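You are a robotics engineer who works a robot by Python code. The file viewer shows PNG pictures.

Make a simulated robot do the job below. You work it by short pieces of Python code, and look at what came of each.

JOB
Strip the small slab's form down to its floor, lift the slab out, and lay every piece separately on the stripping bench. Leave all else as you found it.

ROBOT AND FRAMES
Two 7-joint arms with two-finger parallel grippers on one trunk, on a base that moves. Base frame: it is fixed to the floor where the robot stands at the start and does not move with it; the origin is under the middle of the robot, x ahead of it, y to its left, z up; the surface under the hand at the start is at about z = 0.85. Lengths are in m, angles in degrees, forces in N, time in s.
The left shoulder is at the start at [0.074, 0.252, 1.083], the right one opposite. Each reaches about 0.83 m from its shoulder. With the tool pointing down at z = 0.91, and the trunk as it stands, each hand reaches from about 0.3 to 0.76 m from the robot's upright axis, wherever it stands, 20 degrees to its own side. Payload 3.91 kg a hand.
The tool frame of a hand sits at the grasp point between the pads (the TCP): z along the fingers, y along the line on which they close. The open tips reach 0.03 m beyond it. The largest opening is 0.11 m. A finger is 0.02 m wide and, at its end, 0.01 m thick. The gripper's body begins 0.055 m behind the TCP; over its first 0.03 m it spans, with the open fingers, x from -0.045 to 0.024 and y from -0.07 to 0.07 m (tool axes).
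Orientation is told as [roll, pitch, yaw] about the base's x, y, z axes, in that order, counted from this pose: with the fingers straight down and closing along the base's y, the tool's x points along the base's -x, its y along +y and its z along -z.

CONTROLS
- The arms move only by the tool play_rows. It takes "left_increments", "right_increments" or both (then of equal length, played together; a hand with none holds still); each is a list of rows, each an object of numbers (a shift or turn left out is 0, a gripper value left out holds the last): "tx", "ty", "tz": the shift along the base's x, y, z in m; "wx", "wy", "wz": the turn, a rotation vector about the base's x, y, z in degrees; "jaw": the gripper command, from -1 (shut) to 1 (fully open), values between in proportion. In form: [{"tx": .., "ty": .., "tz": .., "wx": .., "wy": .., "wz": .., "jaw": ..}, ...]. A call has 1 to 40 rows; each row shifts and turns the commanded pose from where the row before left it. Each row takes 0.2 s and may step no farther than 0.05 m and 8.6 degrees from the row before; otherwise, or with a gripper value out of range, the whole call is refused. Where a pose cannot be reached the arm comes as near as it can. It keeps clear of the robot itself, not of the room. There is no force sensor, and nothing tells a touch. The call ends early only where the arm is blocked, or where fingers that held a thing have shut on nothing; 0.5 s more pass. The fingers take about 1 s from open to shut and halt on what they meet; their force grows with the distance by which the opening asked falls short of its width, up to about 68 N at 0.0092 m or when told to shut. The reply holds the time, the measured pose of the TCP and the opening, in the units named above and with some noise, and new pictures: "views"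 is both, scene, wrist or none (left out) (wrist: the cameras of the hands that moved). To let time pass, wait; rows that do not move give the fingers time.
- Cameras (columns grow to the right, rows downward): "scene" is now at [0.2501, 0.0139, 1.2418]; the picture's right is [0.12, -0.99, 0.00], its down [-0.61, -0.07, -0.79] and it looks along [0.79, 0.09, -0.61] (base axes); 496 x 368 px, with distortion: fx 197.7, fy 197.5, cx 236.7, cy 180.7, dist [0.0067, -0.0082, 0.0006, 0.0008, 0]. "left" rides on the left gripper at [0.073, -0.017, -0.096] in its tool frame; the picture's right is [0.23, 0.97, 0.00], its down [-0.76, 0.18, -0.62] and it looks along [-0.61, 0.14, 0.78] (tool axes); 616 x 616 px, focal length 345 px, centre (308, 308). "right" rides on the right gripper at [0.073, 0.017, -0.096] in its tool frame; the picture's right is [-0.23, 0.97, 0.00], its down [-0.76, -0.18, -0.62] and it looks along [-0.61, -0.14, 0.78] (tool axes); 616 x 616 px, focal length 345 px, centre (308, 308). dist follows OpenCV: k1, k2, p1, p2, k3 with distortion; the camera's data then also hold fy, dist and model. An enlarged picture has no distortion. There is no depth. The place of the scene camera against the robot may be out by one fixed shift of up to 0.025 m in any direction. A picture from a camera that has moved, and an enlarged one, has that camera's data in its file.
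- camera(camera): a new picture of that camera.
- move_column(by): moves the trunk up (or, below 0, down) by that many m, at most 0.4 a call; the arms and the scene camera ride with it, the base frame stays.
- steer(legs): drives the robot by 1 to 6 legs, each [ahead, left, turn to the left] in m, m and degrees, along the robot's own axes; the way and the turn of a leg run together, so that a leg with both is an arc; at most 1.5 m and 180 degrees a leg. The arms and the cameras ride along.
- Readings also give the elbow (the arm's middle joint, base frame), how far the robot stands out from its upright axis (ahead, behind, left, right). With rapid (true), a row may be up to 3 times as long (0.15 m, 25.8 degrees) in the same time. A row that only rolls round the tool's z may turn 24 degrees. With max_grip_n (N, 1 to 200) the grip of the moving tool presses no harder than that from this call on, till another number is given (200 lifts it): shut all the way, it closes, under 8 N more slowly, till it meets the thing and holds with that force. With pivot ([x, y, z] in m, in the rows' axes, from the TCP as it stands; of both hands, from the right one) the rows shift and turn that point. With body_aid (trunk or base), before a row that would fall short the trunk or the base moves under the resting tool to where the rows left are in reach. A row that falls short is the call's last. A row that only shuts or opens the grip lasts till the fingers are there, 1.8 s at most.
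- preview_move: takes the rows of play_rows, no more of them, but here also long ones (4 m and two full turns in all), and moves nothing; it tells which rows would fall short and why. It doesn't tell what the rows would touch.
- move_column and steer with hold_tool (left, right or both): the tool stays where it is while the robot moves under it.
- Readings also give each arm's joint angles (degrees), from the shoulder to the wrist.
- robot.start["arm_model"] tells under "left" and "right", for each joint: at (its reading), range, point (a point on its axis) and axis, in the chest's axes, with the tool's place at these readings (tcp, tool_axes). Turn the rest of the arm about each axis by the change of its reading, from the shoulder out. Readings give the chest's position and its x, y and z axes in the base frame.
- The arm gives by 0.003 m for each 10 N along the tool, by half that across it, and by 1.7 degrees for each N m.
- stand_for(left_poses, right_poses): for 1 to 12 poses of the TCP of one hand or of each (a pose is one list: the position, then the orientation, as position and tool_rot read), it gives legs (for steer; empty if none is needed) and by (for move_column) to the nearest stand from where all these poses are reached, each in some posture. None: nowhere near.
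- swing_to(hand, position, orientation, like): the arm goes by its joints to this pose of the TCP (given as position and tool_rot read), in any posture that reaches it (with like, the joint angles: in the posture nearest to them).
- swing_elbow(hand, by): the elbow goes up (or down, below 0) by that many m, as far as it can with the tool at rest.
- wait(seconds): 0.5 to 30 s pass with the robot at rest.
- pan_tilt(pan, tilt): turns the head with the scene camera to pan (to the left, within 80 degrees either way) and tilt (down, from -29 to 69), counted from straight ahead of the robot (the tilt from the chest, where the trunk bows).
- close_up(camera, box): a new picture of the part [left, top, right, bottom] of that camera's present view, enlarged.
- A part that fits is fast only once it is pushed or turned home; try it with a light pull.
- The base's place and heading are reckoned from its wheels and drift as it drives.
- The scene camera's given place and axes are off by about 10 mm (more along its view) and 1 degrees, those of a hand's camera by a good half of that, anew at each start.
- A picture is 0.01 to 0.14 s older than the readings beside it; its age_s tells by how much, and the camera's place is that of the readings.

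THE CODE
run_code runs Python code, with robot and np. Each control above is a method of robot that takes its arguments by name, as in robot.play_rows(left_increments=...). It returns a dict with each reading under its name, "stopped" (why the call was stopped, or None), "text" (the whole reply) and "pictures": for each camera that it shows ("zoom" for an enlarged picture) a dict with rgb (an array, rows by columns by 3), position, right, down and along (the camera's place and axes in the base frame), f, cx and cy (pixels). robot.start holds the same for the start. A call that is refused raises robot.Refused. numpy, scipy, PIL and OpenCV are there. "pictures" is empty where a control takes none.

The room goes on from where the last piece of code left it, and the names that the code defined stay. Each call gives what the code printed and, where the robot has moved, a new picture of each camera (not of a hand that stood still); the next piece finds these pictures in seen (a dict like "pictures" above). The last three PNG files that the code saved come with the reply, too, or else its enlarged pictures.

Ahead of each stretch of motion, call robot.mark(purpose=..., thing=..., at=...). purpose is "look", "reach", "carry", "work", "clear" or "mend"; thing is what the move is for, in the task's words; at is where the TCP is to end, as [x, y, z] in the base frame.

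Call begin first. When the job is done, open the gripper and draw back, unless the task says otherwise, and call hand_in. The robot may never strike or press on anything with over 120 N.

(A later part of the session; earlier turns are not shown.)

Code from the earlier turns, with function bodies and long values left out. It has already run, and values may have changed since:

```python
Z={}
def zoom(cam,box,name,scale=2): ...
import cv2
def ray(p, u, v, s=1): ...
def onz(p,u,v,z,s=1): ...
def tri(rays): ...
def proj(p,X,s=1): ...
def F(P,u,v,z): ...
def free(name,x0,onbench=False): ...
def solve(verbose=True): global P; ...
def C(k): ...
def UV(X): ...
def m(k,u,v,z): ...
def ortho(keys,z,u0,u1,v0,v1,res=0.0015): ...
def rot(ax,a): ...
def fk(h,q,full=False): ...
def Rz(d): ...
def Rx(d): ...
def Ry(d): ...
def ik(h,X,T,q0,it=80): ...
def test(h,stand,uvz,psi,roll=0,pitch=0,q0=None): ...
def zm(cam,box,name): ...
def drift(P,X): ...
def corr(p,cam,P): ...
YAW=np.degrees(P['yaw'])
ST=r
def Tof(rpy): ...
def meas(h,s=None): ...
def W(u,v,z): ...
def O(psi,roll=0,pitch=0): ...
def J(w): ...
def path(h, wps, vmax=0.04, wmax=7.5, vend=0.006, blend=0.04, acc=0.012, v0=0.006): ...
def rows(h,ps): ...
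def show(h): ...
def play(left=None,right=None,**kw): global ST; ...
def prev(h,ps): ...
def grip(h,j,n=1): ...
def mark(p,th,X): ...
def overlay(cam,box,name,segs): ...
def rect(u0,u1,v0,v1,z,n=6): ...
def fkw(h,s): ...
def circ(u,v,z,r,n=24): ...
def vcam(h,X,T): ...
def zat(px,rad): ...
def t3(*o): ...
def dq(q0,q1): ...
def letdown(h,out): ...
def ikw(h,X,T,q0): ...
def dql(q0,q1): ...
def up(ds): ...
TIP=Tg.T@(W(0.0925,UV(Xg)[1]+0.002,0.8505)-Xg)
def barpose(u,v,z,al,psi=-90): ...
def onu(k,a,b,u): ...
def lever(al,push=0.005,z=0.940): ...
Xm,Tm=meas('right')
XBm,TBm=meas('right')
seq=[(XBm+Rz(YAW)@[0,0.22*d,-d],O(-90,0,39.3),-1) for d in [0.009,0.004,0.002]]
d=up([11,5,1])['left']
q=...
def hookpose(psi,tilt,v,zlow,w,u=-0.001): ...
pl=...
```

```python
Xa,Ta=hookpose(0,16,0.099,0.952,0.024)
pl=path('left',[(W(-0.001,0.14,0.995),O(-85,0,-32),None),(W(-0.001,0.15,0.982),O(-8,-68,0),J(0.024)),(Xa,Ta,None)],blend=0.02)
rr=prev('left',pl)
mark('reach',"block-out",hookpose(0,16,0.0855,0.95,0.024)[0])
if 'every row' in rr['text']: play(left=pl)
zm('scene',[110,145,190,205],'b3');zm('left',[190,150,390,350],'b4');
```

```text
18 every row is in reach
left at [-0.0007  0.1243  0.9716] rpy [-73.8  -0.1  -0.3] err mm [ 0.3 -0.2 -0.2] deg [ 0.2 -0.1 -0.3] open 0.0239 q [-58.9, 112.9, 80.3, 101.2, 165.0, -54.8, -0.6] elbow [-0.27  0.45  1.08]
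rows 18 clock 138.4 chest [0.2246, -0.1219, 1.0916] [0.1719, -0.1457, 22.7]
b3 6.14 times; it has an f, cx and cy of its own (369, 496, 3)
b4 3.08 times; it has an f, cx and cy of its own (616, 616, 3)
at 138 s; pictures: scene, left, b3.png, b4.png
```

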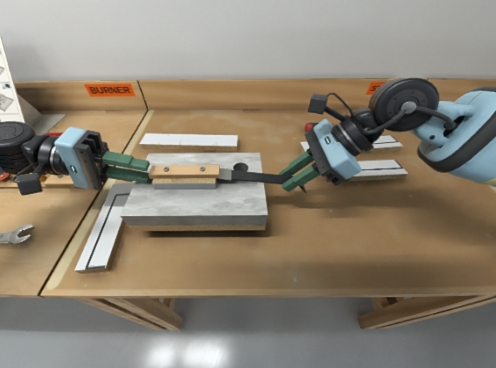

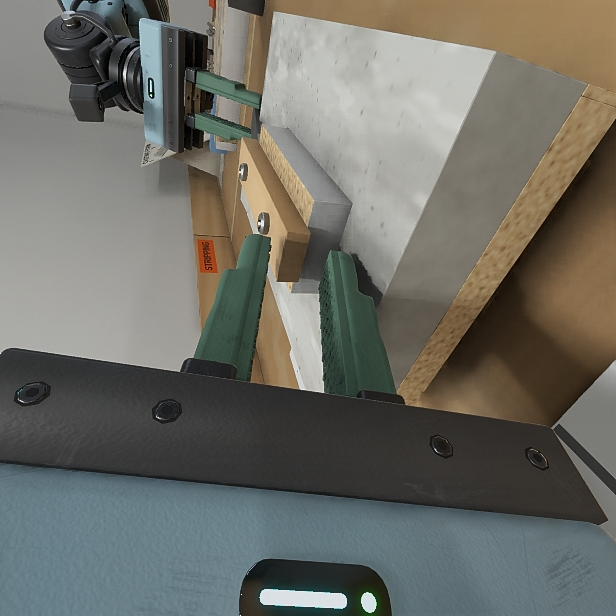

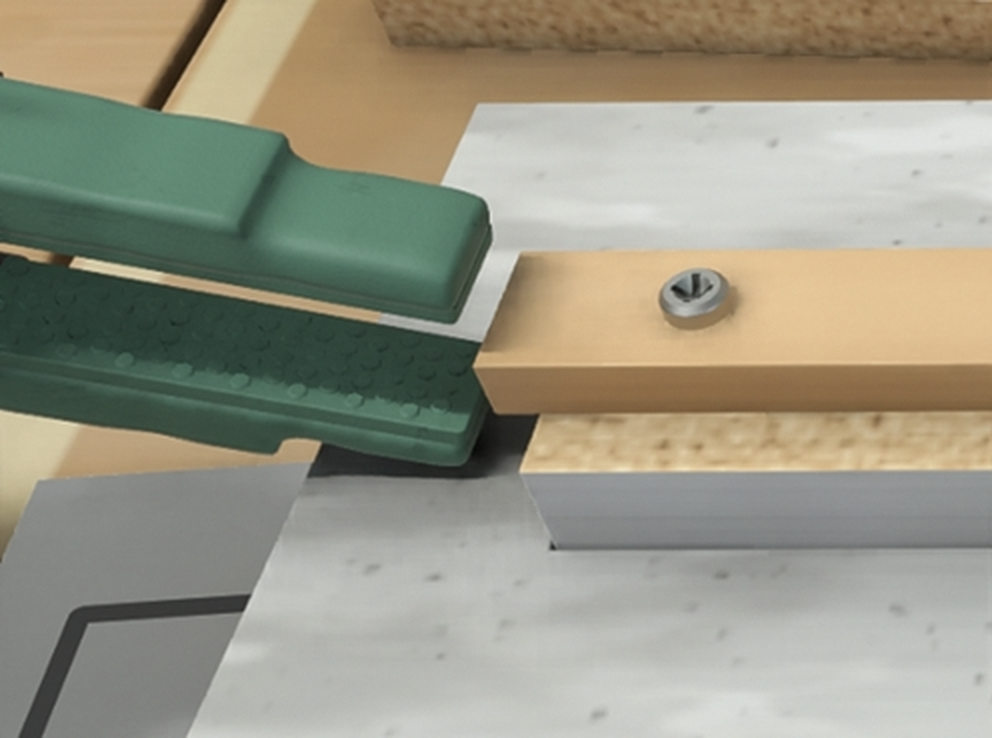

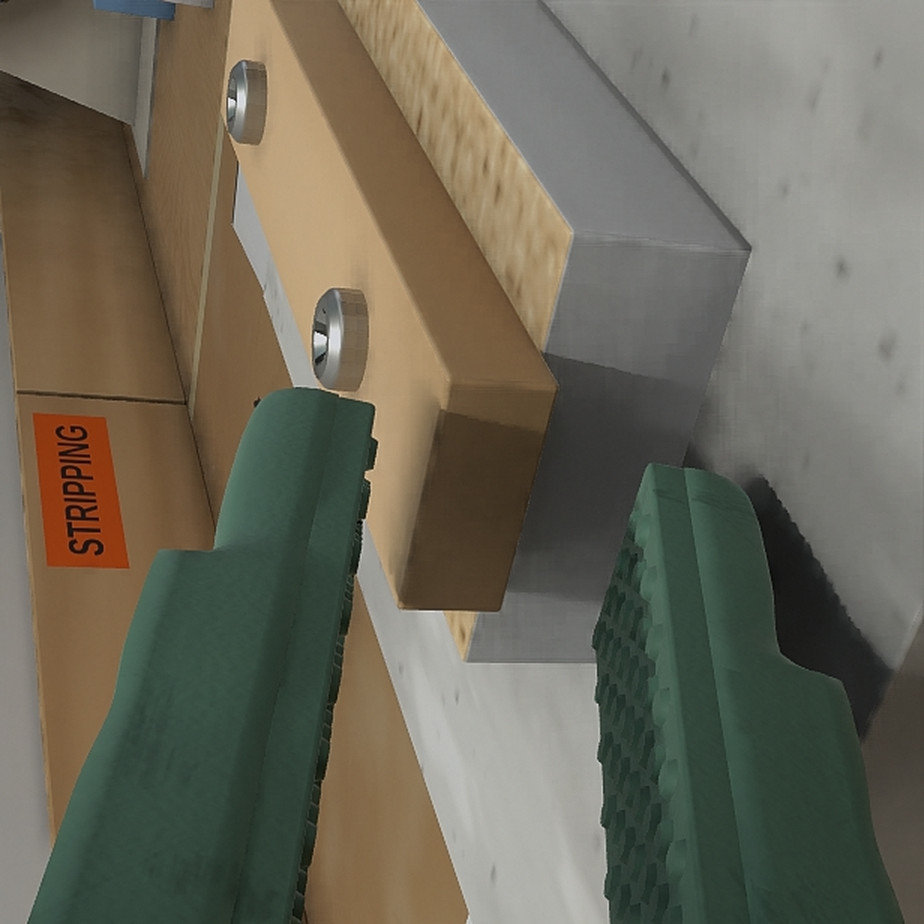

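```python
Xh,Th=hookpose(0,16,0.0858,0.9505,0.024)
play(left=path('left',[(Xh,Th,None)],vmax=0.006,vend=0.003)+[(Xh,Th,-1)])
zm('left',[190,150,390,350],'b4')
XH,TH=meas('left');qg=ST['left_joint angles']
def hk(ds): return [(XH+Rz(YAW)@[0,-0.06*d/1000,d/1000],Th,-1) for d in ds]
mark('work',"block-out",XH+[0,0,0.018])
if 0.009<ST['left_opening']<0.016:
    play(left=hk([5.5,8.5,11,13,14.5,16]))
print(dql(qg,ST['left_joint angles']))
zm('left',[190,150,390,350],'b5');zm('scene',[110,130,290,265],'b3');
```

```text
left at [-0.      0.111   0.9697] rpy [-74.4  -0.2  -0.1] err mm [ 1.  -0.4 -0.6] deg [-0.4 -0.2 -0.1] open 0.0114 q [-59.2, 113.9, 80.2, 102.2, 165.5, -52.4, -0.7] elbow [-0.26  0.45  1.07]
rows 4 clock 139.8 chest [0.2246, -0.1218, 1.0916] [0.1719, -0.1457, 22.7]
b4 3.08 times; it has an f, cx and cy of its own (616, 616, 3)
left at [-0.0015  0.1109  0.9708] rpy [-73.1   0.2  -0.1] err mm [ -1.4   0.9 -14.9] deg [ 0.9  0.2 -0.1] open 0.0113 q [-57.9, 113.9, 79.5, 102.7, 164.1, -52.3, 1.3] elbow [-0.26  0.45  1.08]
rows 6 clock 141.1 chest [0.2248, -0.1206, 1.0907] [0.1719, -0.1457, 22.7]
[-1.4 -0.8  1.4]
b5 3.08 times; it has an f, cx and cy of its own (616, 616, 3)
b3 2.73 times; it has an f, cx and cy of its own (369, 496, 3)
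at 141 s; pictures: scene, left, b4.png, b5.png, b3.png
```

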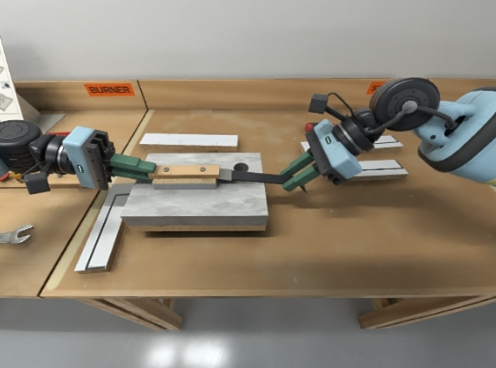

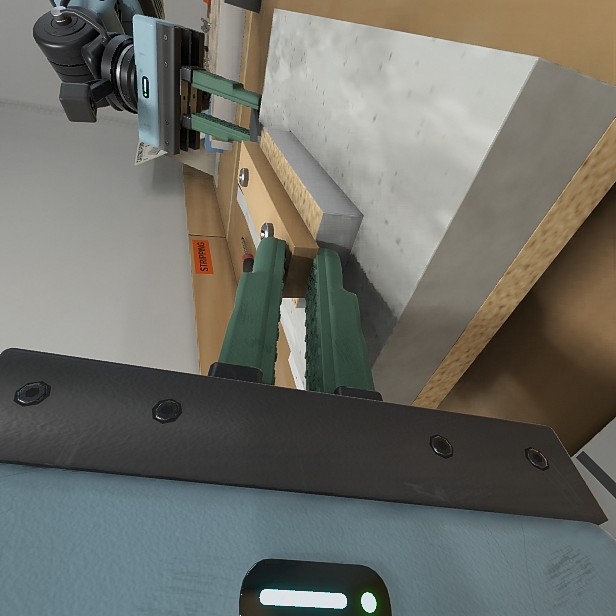

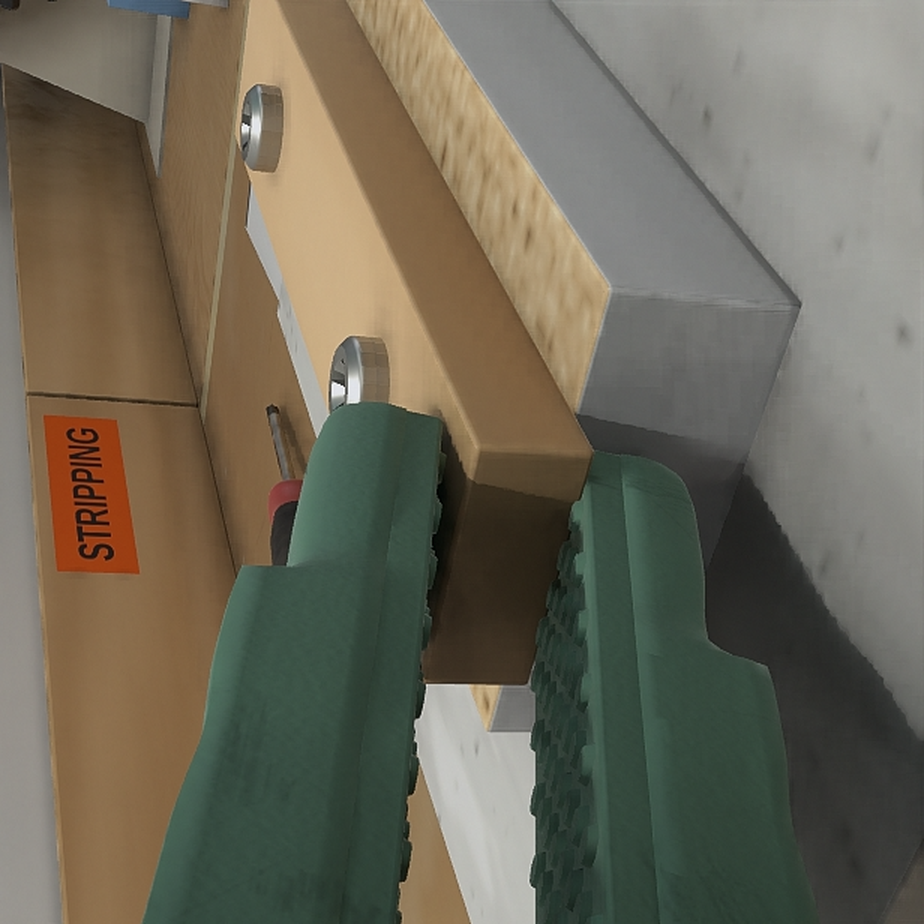

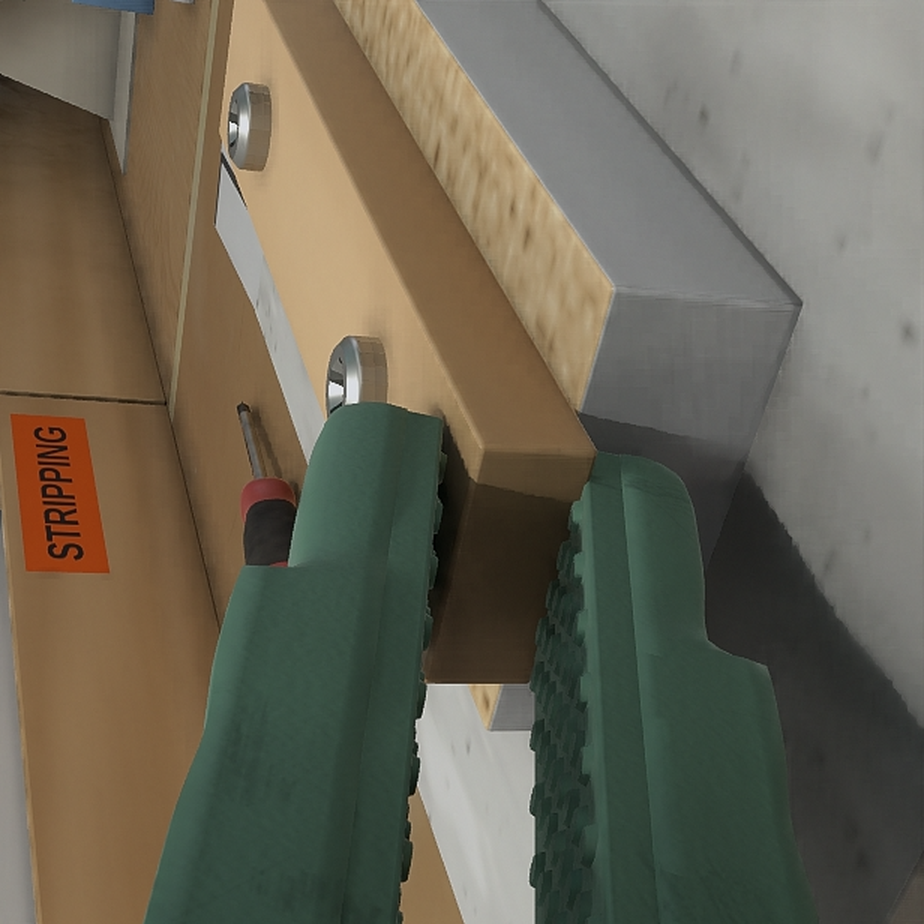

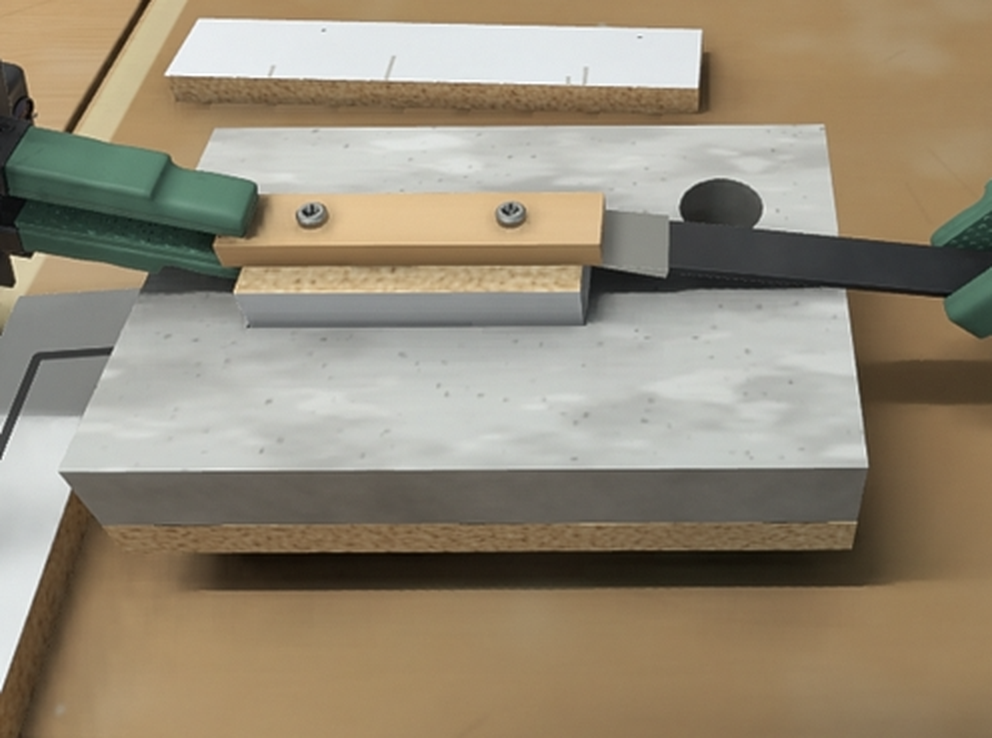

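```python
def shift(k1,k2,box):
    l,t,r_,b=box
    a=cv2.cvtColor(Z[k1]['rgb'],cv2.COLOR_RGB2GRAY).astype(np.float32);c=cv2.cvtColor(Z[k2]['rgb'],cv2.COLOR_RGB2GRAY).astype(np.float32)
    res=cv2.matchTemplate(c,a[t:b,l:r_],cv2.TM_CCOEFF_NORMED);_,mx,_,(x,y)=cv2.minMaxLoc(res)
    def sub(p,q,s): return (p-s)/(2*(p-2*q+s))
    try: return round(x+sub(*res[y,x-1:x+2])-l,2),round(y+sub(*res[y-1:y+2,x])-t,2),round(mx,2)
    except Exception: return x-l,y-t,round(mx,2)
zm('scene',[60,225,140,285],'g1');zm('left',[150,200,270,320],'h1')
play(left=hk([17.2,18.3,19.2,20]))
print(dql(qg,ST['left_joint angles']))
zm('scene',[60,225,140,285],'g2');zm('left',[150,200,270,320],'h2')
print(shift('g1','g2',(80,150,380,330)),shift('h1','h2',(200,150,340,400)))
zm('left',[190,150,390,350],'b5');
```

```text
g1 6.11 times; it has an f, cx and cy of its own (369, 496, 3)
h1 5.13 times; it has an f, cx and cy of its own (616, 616, 3)
left at [-0.0014  0.1109  0.9713] rpy [-72.3   0.4  -0.1] err mm [ -1.3   1.1 -18.4] deg [ 1.7  0.4 -0.1] open 0.0113 q [-57.1, 113.9, 79.1, 103.0, 163.2, -52.3, 2.4] elbow [-0.26  0.45  1.08]
rows 4 clock 142.0 chest [0.2251, -0.1207, 1.0916] [0.1719, -0.1457, 22.7]
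[-2.3 -1.2  2.4]
g2 6.11 times; it has an f, cx and cy of its own (369, 496, 3)
h2 5.13 times; it has an f, cx and cy of its own (616, 616, 3)
(np.float32(-0.86), np.float32(1.95), 1.0) (np.float32(-21.08), np.float32(-0.12), 0.97)
b5 3.08 times; it has an f, cx and cy of its own (616, 616, 3)
at 142 s; pictures: scene, g2.png, h2.png, b5.png
```

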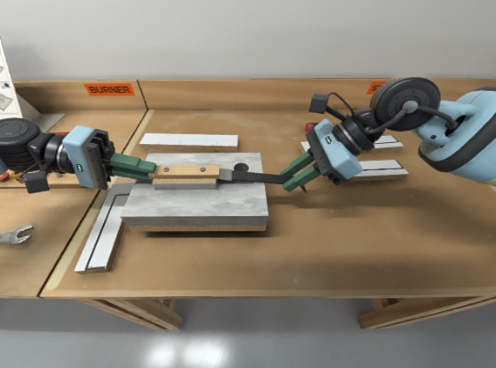

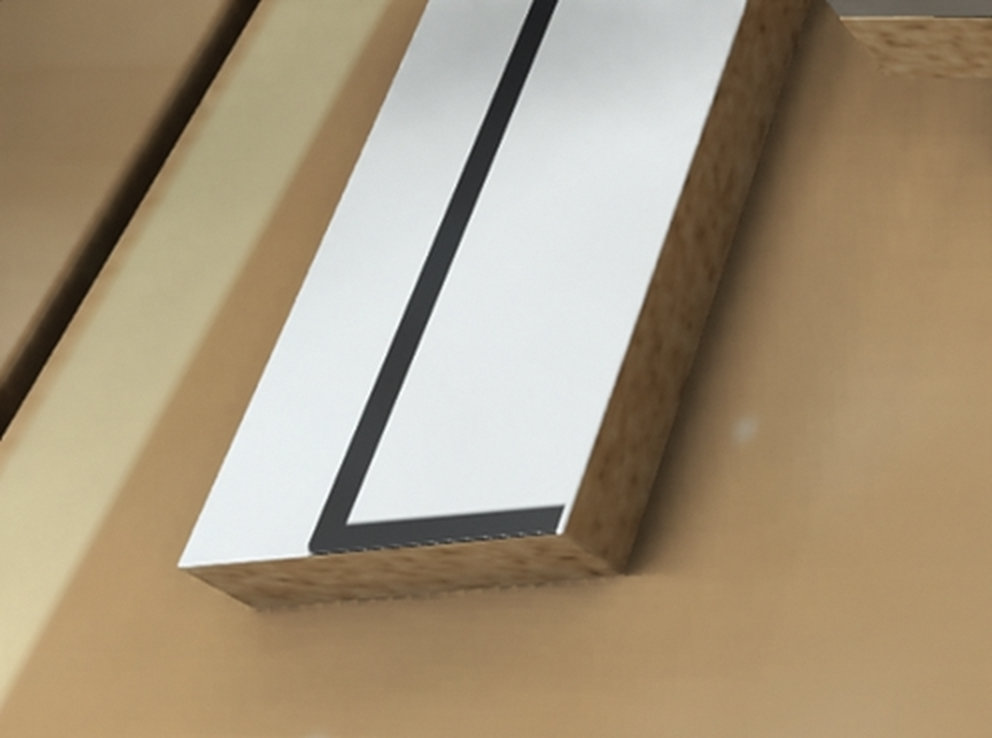

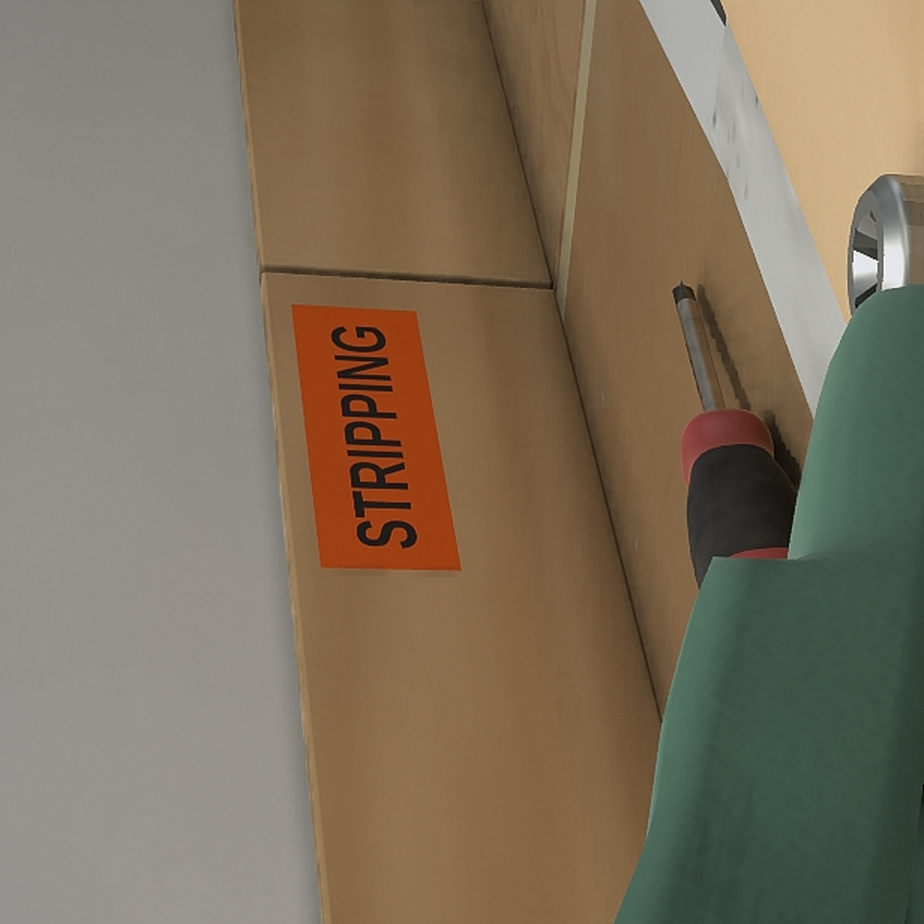

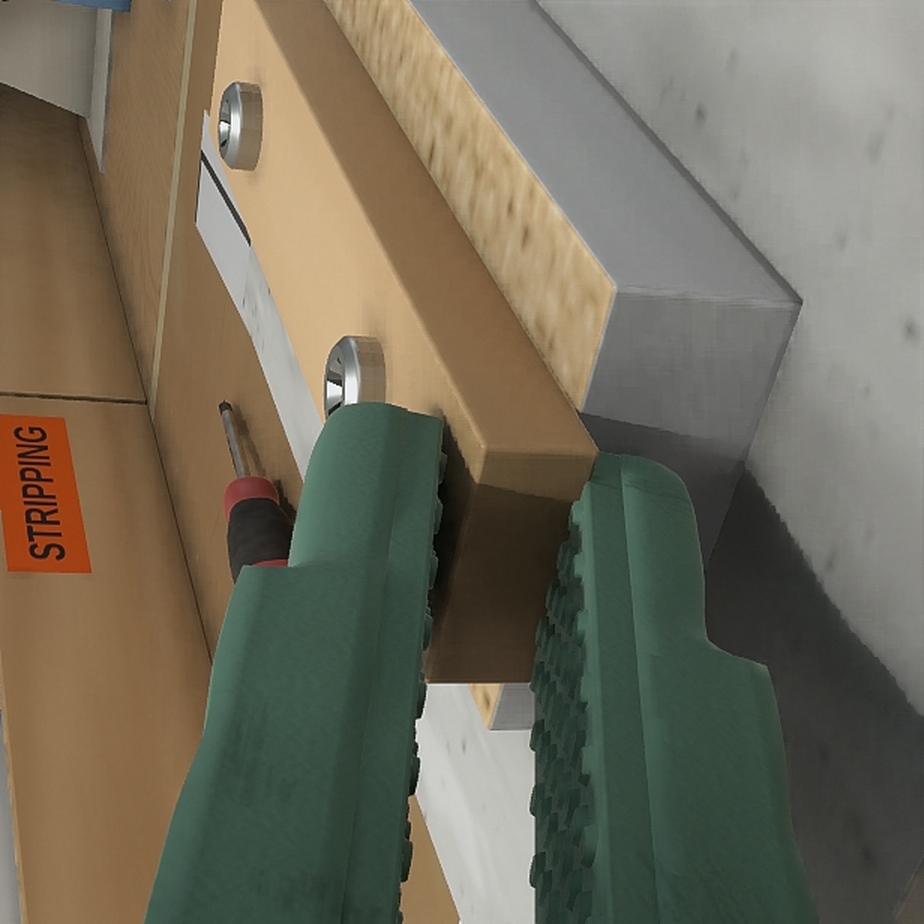

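```python
XBm,TBm=meas('right')
seq=[(XBm+Rz(YAW)@[0,0.22*d,-d],O(-90,0,p),-1) for d,p in [(0.005,39.4),(0.008,39.6),(0.011,39.9),(0.013,40.1),(0.0145,40.3),(0.016,40.5)]]
play(right=seq);show('left')
zm('left',[190,150,390,350],'b5');zm('scene',[110,130,330,265],'b3');
```

```text
right at [ 0.0025 -0.1944  0.9472] rpy [  0.2  40.9 -89.6] err mm [ 1.  -3.8 14.1] deg [ 0.4 -0.2  0.3] open 0.0226 q [109.2, 45.8, -72.6, 107.4, -74.1, 65.6, -33.2] elbow [-0.18 -0.56  1.04]
rows 6 clock 143.4 chest [0.2241, -0.1213, 1.0904] [0.1719, -0.1458, 22.7]
left at [-0.0002  0.111   0.9719] rpy [-72.1   0.2   0. ] err mm [ -0.2   1.2 -17.8] deg [1.9 0.2 0. ] open 0.0113 q [-57.1, 114.0, 79.0, 102.8, 163.0, -52.2, 2.4] elbow [-0.26  0.45  1.08]
b5 3.08 times; it has an f, cx and cy of its own (616, 616, 3)
b3 2.26 times; it has an f, cx and cy of its own (369, 496, 3)
at 143 s; pictures: scene, b5.png, b3.png
```

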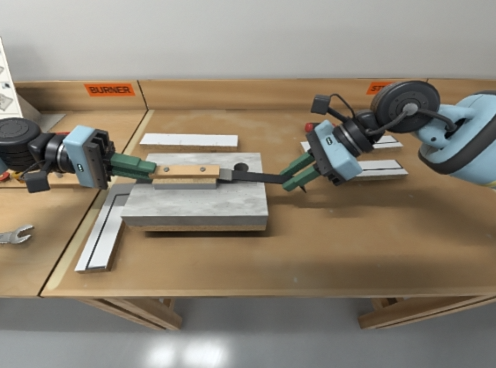

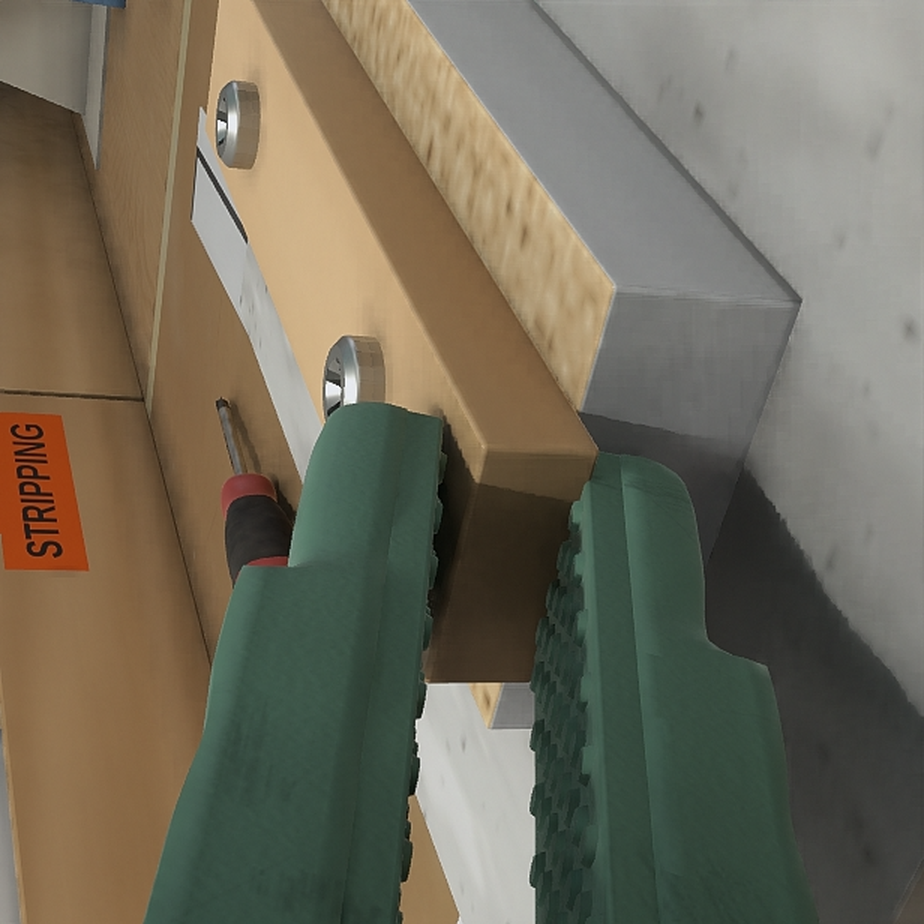

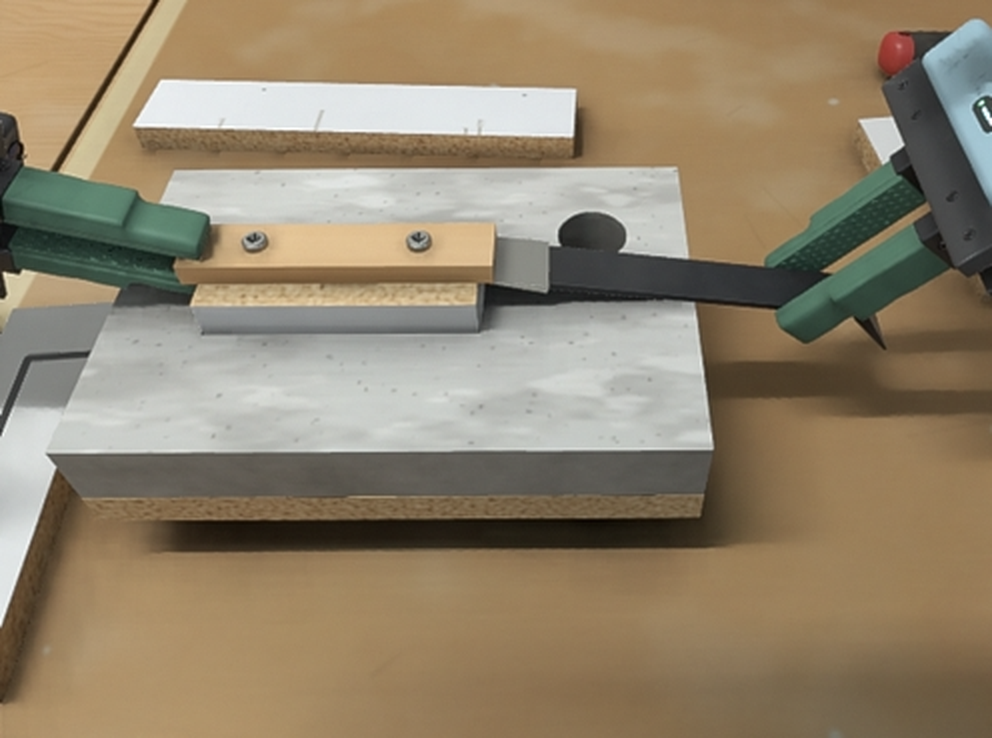

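```python
zm('scene',[143,150,227,213],'b6');
overlay('scene',[143,150,227,213],'b7',rect(-0.013,0.0125,-0.0416,0.0915,0.966)+rect(-0.0255,0.0255,-0.0353,0.085,0.9378)[18:24])
```

```text
b6 5.85 times; it has an f, cx and cy of its own (369, 496, 3)
b7 5.85 times; it has an f, cx and cy of its own (369, 496, 3)
at 143 s; pictures: b6.png, b7.png
```

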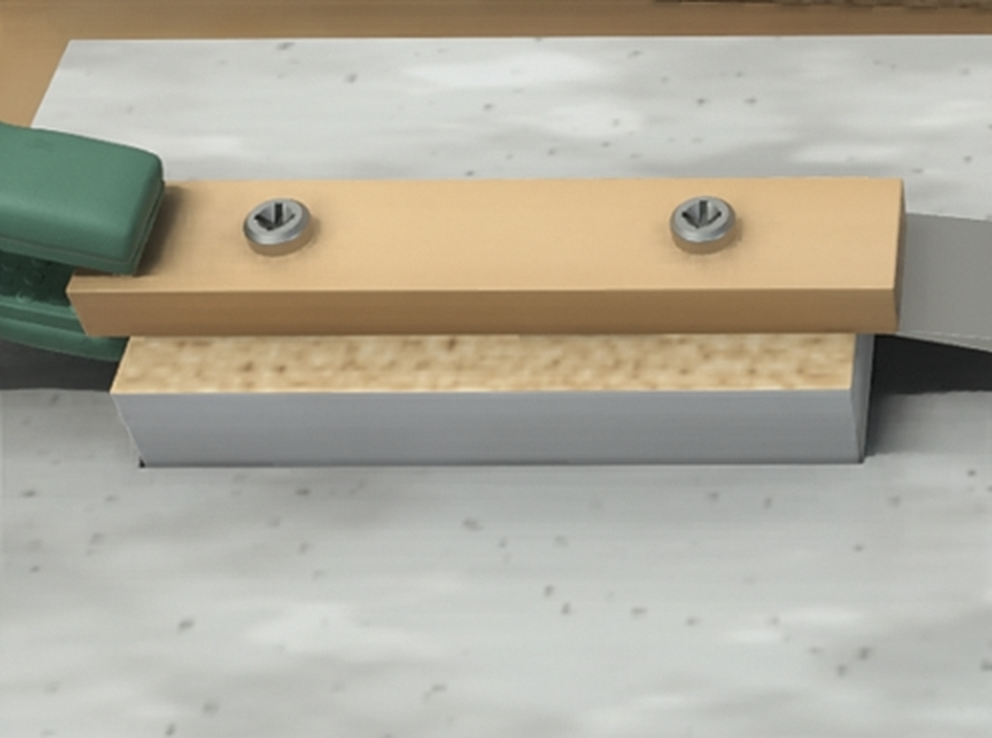

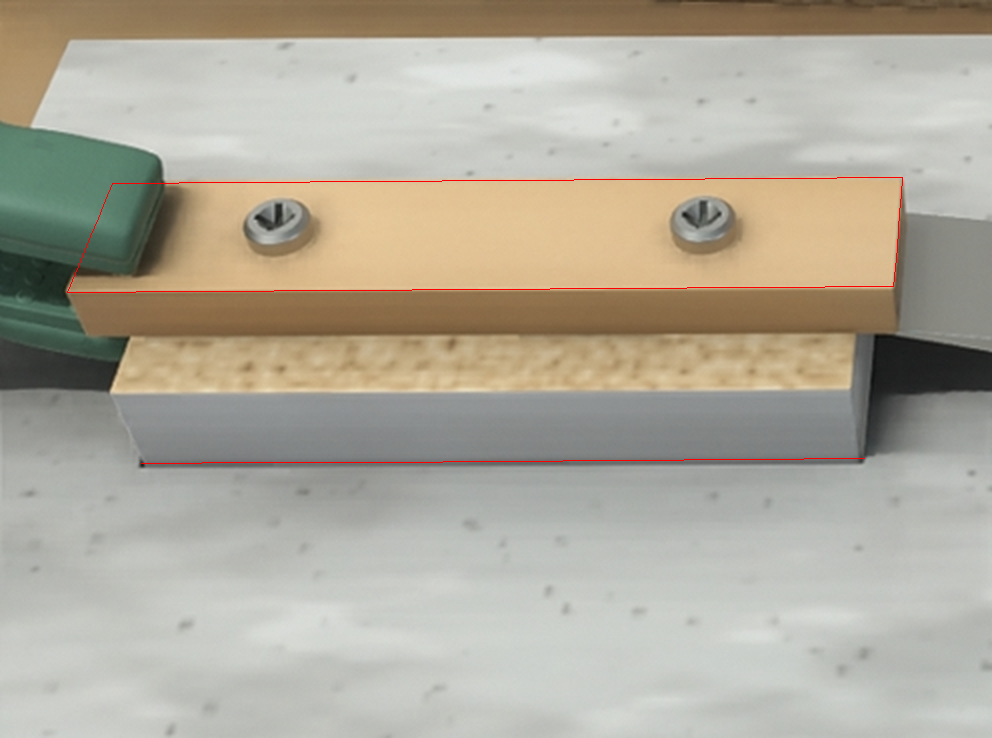

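```python
XBm,TBm=meas('right')
seq=[(XBm+Rz(YAW)@[0,0.28*d,-d],O(-90,0,p),-1) for d,p in [(0.0155,40.9),(0.017,41.2),(0.018,41.4),(0.019,41.6),(0.020,41.8)]]
play(right=seq,left=hk([20.6,21.2,21.7,22.1,22.5]))
zm('scene',[110,130,330,265],'b3');
```

```text
left at [-0.0003  0.111   0.9722] rpy [-71.6   0.2   0.1] err mm [ -0.3   1.4 -20. ] deg [2.4 0.2 0.1] open 0.0113 q [-56.7, 114.0, 78.8, 102.9, 162.5, -52.1, 2.9] elbow [-0.26  0.45  1.08]
right at [ 0.0027 -0.1938  0.9476] rpy [  0.5  43.1 -89.2] err mm [ 0.1 -5.  20.4] deg [ 1.3 -0.4  0.5] open 0.0226 q [107.7, 46.3, -71.8, 107.3, -73.1, 64.0, -35.1] elbow [-0.18 -0.57  1.03]
rows 5 clock 144.7 chest [0.2239, -0.1218, 1.0904] [0.172, -0.1457, 22.7]
b3 2.26 times; it has an f, cx and cy of its own (369, 496, 3)
at 145 s; pictures: scene, b3.png
```

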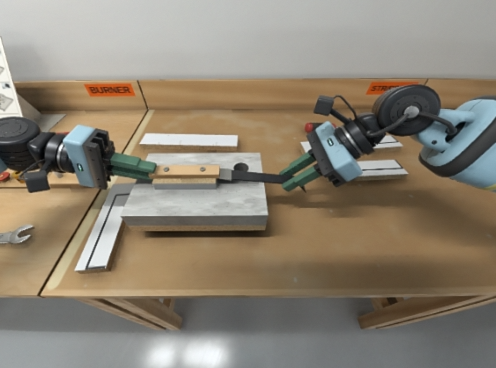

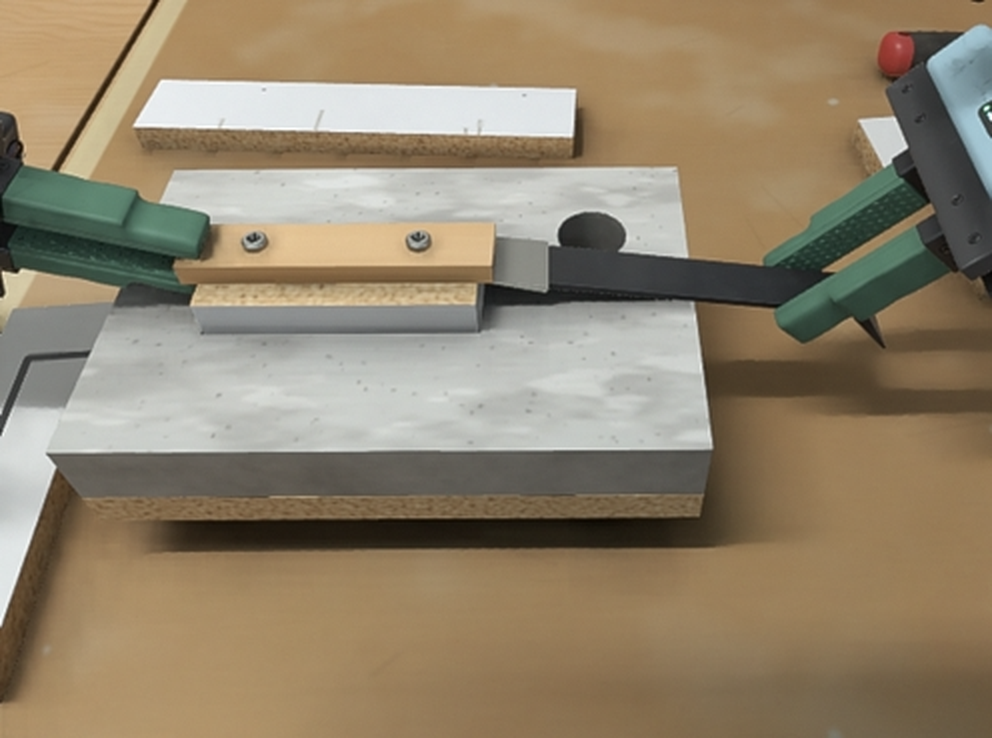

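```python
cRr=np.array(ST['chest axes']).T;cp=np.array(ST['chest position'])
def jpath(h,qa,qb,n=8):
    for f in np.linspace(0,1,n+1):
        x,t,ps,_=fk(h,np.array(qa)+f*(np.array(qb)-qa),True)
        print('  ',UV(cp+cRr@x).round(2),'wrist',UV(cp+cRr@ps[5]).round(2),'elbow',UV(cp+cRr@ps[3]).round(2))
qb=ikw('left',W(-0.062,-0.21,0.885),O(0),[125,-5,-90,85,90,-90,100]);print('bar',qb)
print('bar up',ikw('left',W(-0.062,-0.21,1.02),O(0),qb[0]))
print('pry',ikw('left',W(0,0.24,0.925),O(-90,0,-24),[120,60,-90,100,100,-70,-50]))
for A,TA,Bp in [((-0.03,0.2,1.04),O(0,-45),(-0.08,0.12,1.05)),((-0.08,0.22,1.03),O(0,-45),(-0.1,0.18,1.05)),((-0.03,0.2,1.04),O(0,-45),(-0.07,-0.15,1.05))]:
    qa=ikw('left',W(*A),TA,ST['left_joint angles']);qq=ikw('left',W(*Bp),O(0),[130,45,-90,110,90,-90,70]);print(qa,qq)
    jpath('left',qa[0],qq[0])
zm('left',[380,40,616,440],'b5');
```

```text
bar (array([125.,  -6., -95.,  84.,  94., -85.,  89.]), np.float64(0.0), 17, array([-0.1,  0.1,  1.1]))
bar up (array([140.,  -6., -89.,  79., 109., -93.,  86.]), np.float64(0.0), 17, array([-0.11,  0.09,  1.19]))
pry (array([116.,  68., -80., 101., 109., -82., -58.]), np.float64(0.0), 33, array([-0.27,  0.46,  1.07]))
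(array([-31., 108.,  73., 104., 139., -74.,  28.]), np.float64(0.0), 25, array([-0.31,  0.47,  1.13])) (array([ 145.,   50.,  -88.,  118.,  113., -100.,   70.]), np.float64(0.0), 15, array([-0.21,  0.39,  1.17]))
   [-0.03  0.2   1.04] wrist [-0.03  0.33  1.18] elbow [-0.3   0.47  1.13]
   [-0.05  0.26  1.05] wrist [-0.07  0.38  1.19] elbow [-0.35  0.48  1.13]
   [-0.07  0.29  1.04] wrist [-0.1   0.42  1.18] elbow [-0.39  0.49  1.11]
   [-0.08  0.29  1.02] wrist [-0.11  0.42  1.16] elbow [-0.39  0.49  1.07]
   [-0.08  0.26  1.01] wrist [-0.09  0.4   1.14] elbow [-0.37  0.48  1.03]
   [-0.08  0.21  1.01] wrist [-0.07  0.34  1.15] elbow [-0.32  0.47  1.02]
   [-0.08  0.16  1.02] wrist [-0.05  0.27  1.17] elbow [-0.26  0.45  1.04]
   [-0.08  0.13  1.03] wrist [-0.06  0.19  1.21] elbow [-0.22  0.42  1.1 ]
   [-0.08  0.12  1.05] wrist [-0.08  0.12  1.24] elbow [-0.21  0.39  1.18]
(array([-23.,  98.,  66., 113., 138., -75.,  29.]), np.float64(0.0), 26, array([-0.36,  0.48,  1.11])) (array([ 145.,   61.,  -87.,  122.,  113., -104.,   64.]), np.float64(0.0), 11, array([-0.25,  0.43,  1.16]))
   [-0.08  0.22  1.03] wrist [-0.08  0.35  1.16] elbow [-0.36  0.48  1.11]
   [-0.1   0.25  1.03] wrist [-0.1   0.38  1.17] elbow [-0.38  0.49  1.1 ]
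   [-0.11  0.26  1.02] wrist [-0.12  0.39  1.16] elbow [-0.4   0.49  1.08]
   [-0.11  0.26  1.01] wrist [-0.12  0.38  1.15] elbow [-0.39  0.49  1.06]
   [-0.11  0.24  1.01] wrist [-0.11  0.36  1.15] elbow [-0.37  0.48  1.04]
   [-0.11  0.21  1.01] wrist [-0.09  0.32  1.16] elbow [-0.33  0.48  1.04]
   [-0.1   0.19  1.02] wrist [-0.08  0.27  1.18] elbow [-0.29  0.46  1.06]
   [-0.1   0.18  1.03] wrist [-0.09  0.22  1.21] elbow [-0.26  0.45  1.1 ]
   [-0.1   0.18  1.05] wrist [-0.1   0.18  1.24] elbow [-0.25  0.43  1.16]
(array([-31., 108.,  73., 104., 139., -74.,  28.]), np.float64(0.0), 25, array([-0.31,  0.47,  1.13])) (array([143.,   4., -87.,  90., 112., -94.,  87.]), np.float64(0.0), 21, array([-0.11,  0.15,  1.21]))
   [-0.03  0.2   1.04] wrist [-0.03  0.33  1.18] elbow [-0.3   0.47  1.13]
   [-0.04  0.3   1.04] wrist [-0.08  0.43  1.17] elbow [-0.38  0.49  1.11]
   [-0.06  0.34  1.01] wrist [-0.11  0.49  1.12] elbow [-0.41  0.49  1.04]
   [-0.05  0.32  0.97] wrist [-0.09  0.48  1.06] elbow [-0.39  0.47  0.97]
   [-0.01  0.23  0.96] wrist [-0.03  0.4   1.03] elbow [-0.32  0.43  0.92]
   [0.01 0.1  0.99] wrist [0.04 0.27 1.06] elbow [-0.22  0.37  0.93]
   [-0.01 -0.03  1.03] wrist [0.05 0.12 1.14] elbow [-0.14  0.31  0.99]
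   [-0.06 -0.12  1.05] wrist [ 0.   -0.04  1.21] elbow [-0.1   0.23  1.09]
   [-0.07 -0.15  1.05] wrist [-0.07 -0.15  1.24] elbow [-0.11  0.15  1.21]
b5 1.54 times; it has an f, cx and cy of its own (616, 616, 3)
at 145 s; pictures: b5.png
```

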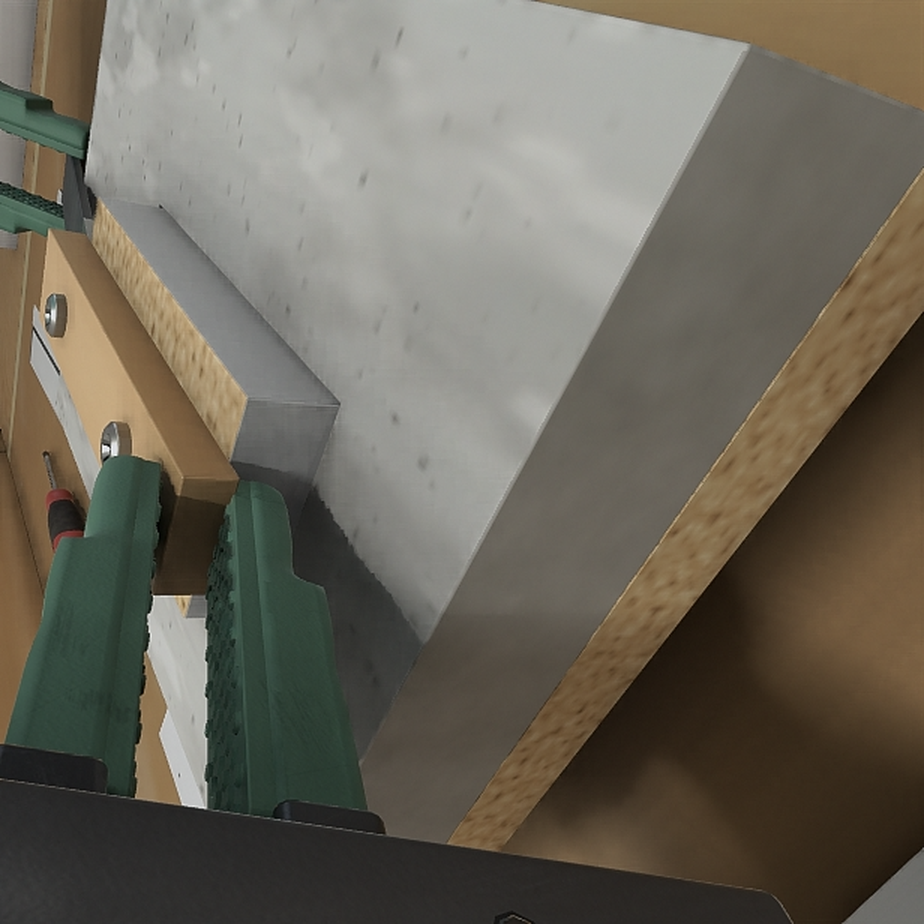

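```python
XBm,TBm=meas('right')
seq=[(XBm+Rz(YAW)@[0,0.28*d,-d],O(-90,0,p),-1) for d,p in [(0.014,42),(0.008,42.5),(0.003,42.8),(0.0,43)]]
d=hk([16,9,4,1]);d.append((Xh,Th,J(0.024)))
mark('clear',"block-out",W(-0.08,0.22,1.03))
play(right=seq,left=d)
Xm,Tm=meas('right');TIP0=TIP.copy();TIP=Tm.T@(W(UV(Xm)[0],-0.0365,0.9572)-Xm);TIP[1]=0
dp=np.degrees(np.arctan2(TIP[2],TIP[0])-np.arctan2(TIP0[2],TIP0[0]));print(TIP0,TIP,dp)
Tret=O(-179.5,0,29.0);Xret=W(0.0925,-0.2085,0.852)-Tret@TIP;print(UV(Xret))
pr_=path('right',[(Xm+Rz(YAW)@[0,-0.016,0.003],O(-90,0,41),None),(W(-0.01,-0.225,1.0),O(-100,0,33),None),(W(-0.062,-0.213,0.99),O(-176,0,29),None),(Xret,Tret,None)],blend=0.02,vend=0.004,v0=0.004)
pl=path('left',[(Xh+Rz(YAW)@[0,0.025,0.004],None,None),(W(-0.08,0.22,1.03),O(0,-45),J(0.046))],blend=0.01,v0=0.004)
a1=prev('right',pr_);a2=prev('left',pl)
print(np.array([UV(x+t@TIP) for x,t,j in pr_]).round(3))
```

```text
left at [-0.0009  0.1123  0.9695] rpy [-74.1  -0.1  -0.1] err mm [ 0.1  1.  -0.8] deg [-0.1 -0.1 -0.1] open 0.0241 q [-59.2, 113.8, 80.3, 102.4, 165.1, -52.4, -0.2] elbow [-0.26  0.45  1.08]
right at [ 0.0021 -0.1951  0.9484] rpy [  0.1  42.8 -90. ] err mm [-0.5 -1.3  0.8] deg [-0.2 -0.1 -0. ] open 0.0226 q [107.8, 46.2, -71.7, 107.4, -73.4, 64.2, -34.1] elbow [-0.18 -0.57  1.03]
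rows 5 clock 146.4 chest [0.2235, -0.1221, 1.0918] [0.1719, -0.1457, 22.7]
[0.1269 0.     0.0947] [0.1223 0.     0.1013] 2.8819652498611714
[-0.0636 -0.2099  0.8813]
19 every row is in reach
8 every row is in reach
[[ 0.002 -0.045  0.956]
 [ 0.005 -0.055  0.96 ]
 [ 0.012 -0.063  0.973]
 [ 0.024 -0.071  0.981]
 [ 0.038 -0.076  0.979]
 [ 0.051 -0.083  0.977]
 [ 0.063 -0.092  0.975]
 [ 0.074 -0.104  0.973]
 [ 0.083 -0.117  0.971]
 [ 0.089 -0.132  0.969]
 [ 0.094 -0.149  0.966]
 [ 0.096 -0.166  0.964]
 [ 0.096 -0.185  0.962]
 [ 0.094 -0.201  0.954]
 [ 0.093 -0.204  0.923]
 [ 0.093 -0.206  0.895]
 [ 0.093 -0.207  0.874]
 [ 0.093 -0.208  0.859]
 [ 0.093 -0.208  0.852]]
at 146 s; pictures: scene, left
```

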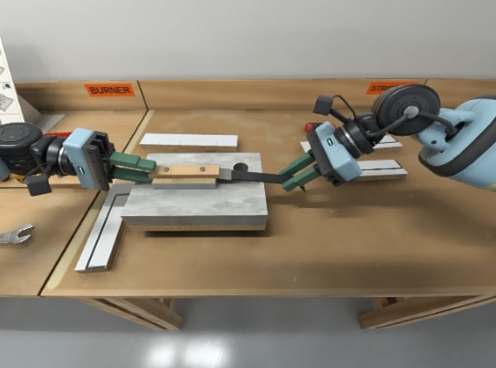

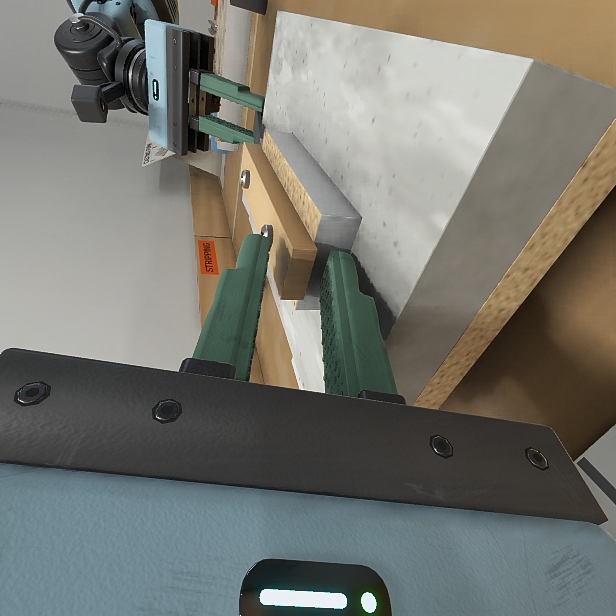

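```python
Xret=Xret+[0,0,0.0022]
pr_=path('right',[(Xm+Rz(YAW)@[0,-0.016,0.003],O(-90,0,41),None),(W(-0.01,-0.225,1.0),O(-100,0,33),None),(W(-0.062,-0.213,0.99),O(-176,0,29),None),(Xret,Tret,None)],blend=0.02,vend=0.004,v0=0.004)
mark('carry',"pry bar",Xret)
if play(right=pr_,left=pl):
    zm('right',[130,20,490,380],'b1')
```

```text
left at [-0.081   0.2199  1.0296] rpy [-45.2  -0.2   0.1] err mm [-1.  -0.1 -0.4] deg [-0.2 -0.2  0.1] open 0.0448 q [-35.6, 97.3, 78.6, 113.0, 136.1, -76.1, 29.3] elbow [-0.36  0.48  1.11]
right at [-0.0648 -0.2102  0.883 ] rpy [   0.1   28.7 -179.4] err mm [-1.2 -0.3 -0.5] deg [-0.1  0.3  0.1] open 0.0226 q [116.7, 36.1, -93.1, 134.6, -124.6, 92.5, 97.8] elbow [-0.14 -0.52  1.06]
rows 19 clock 150.4 chest [0.2248, -0.1226, 1.0947] [0.1719, -0.1457, 22.7]
b1 1.71 times; it has an f, cx and cy of its own (616, 616, 3)
at 150 s; pictures: scene, right, left, b1.png
```

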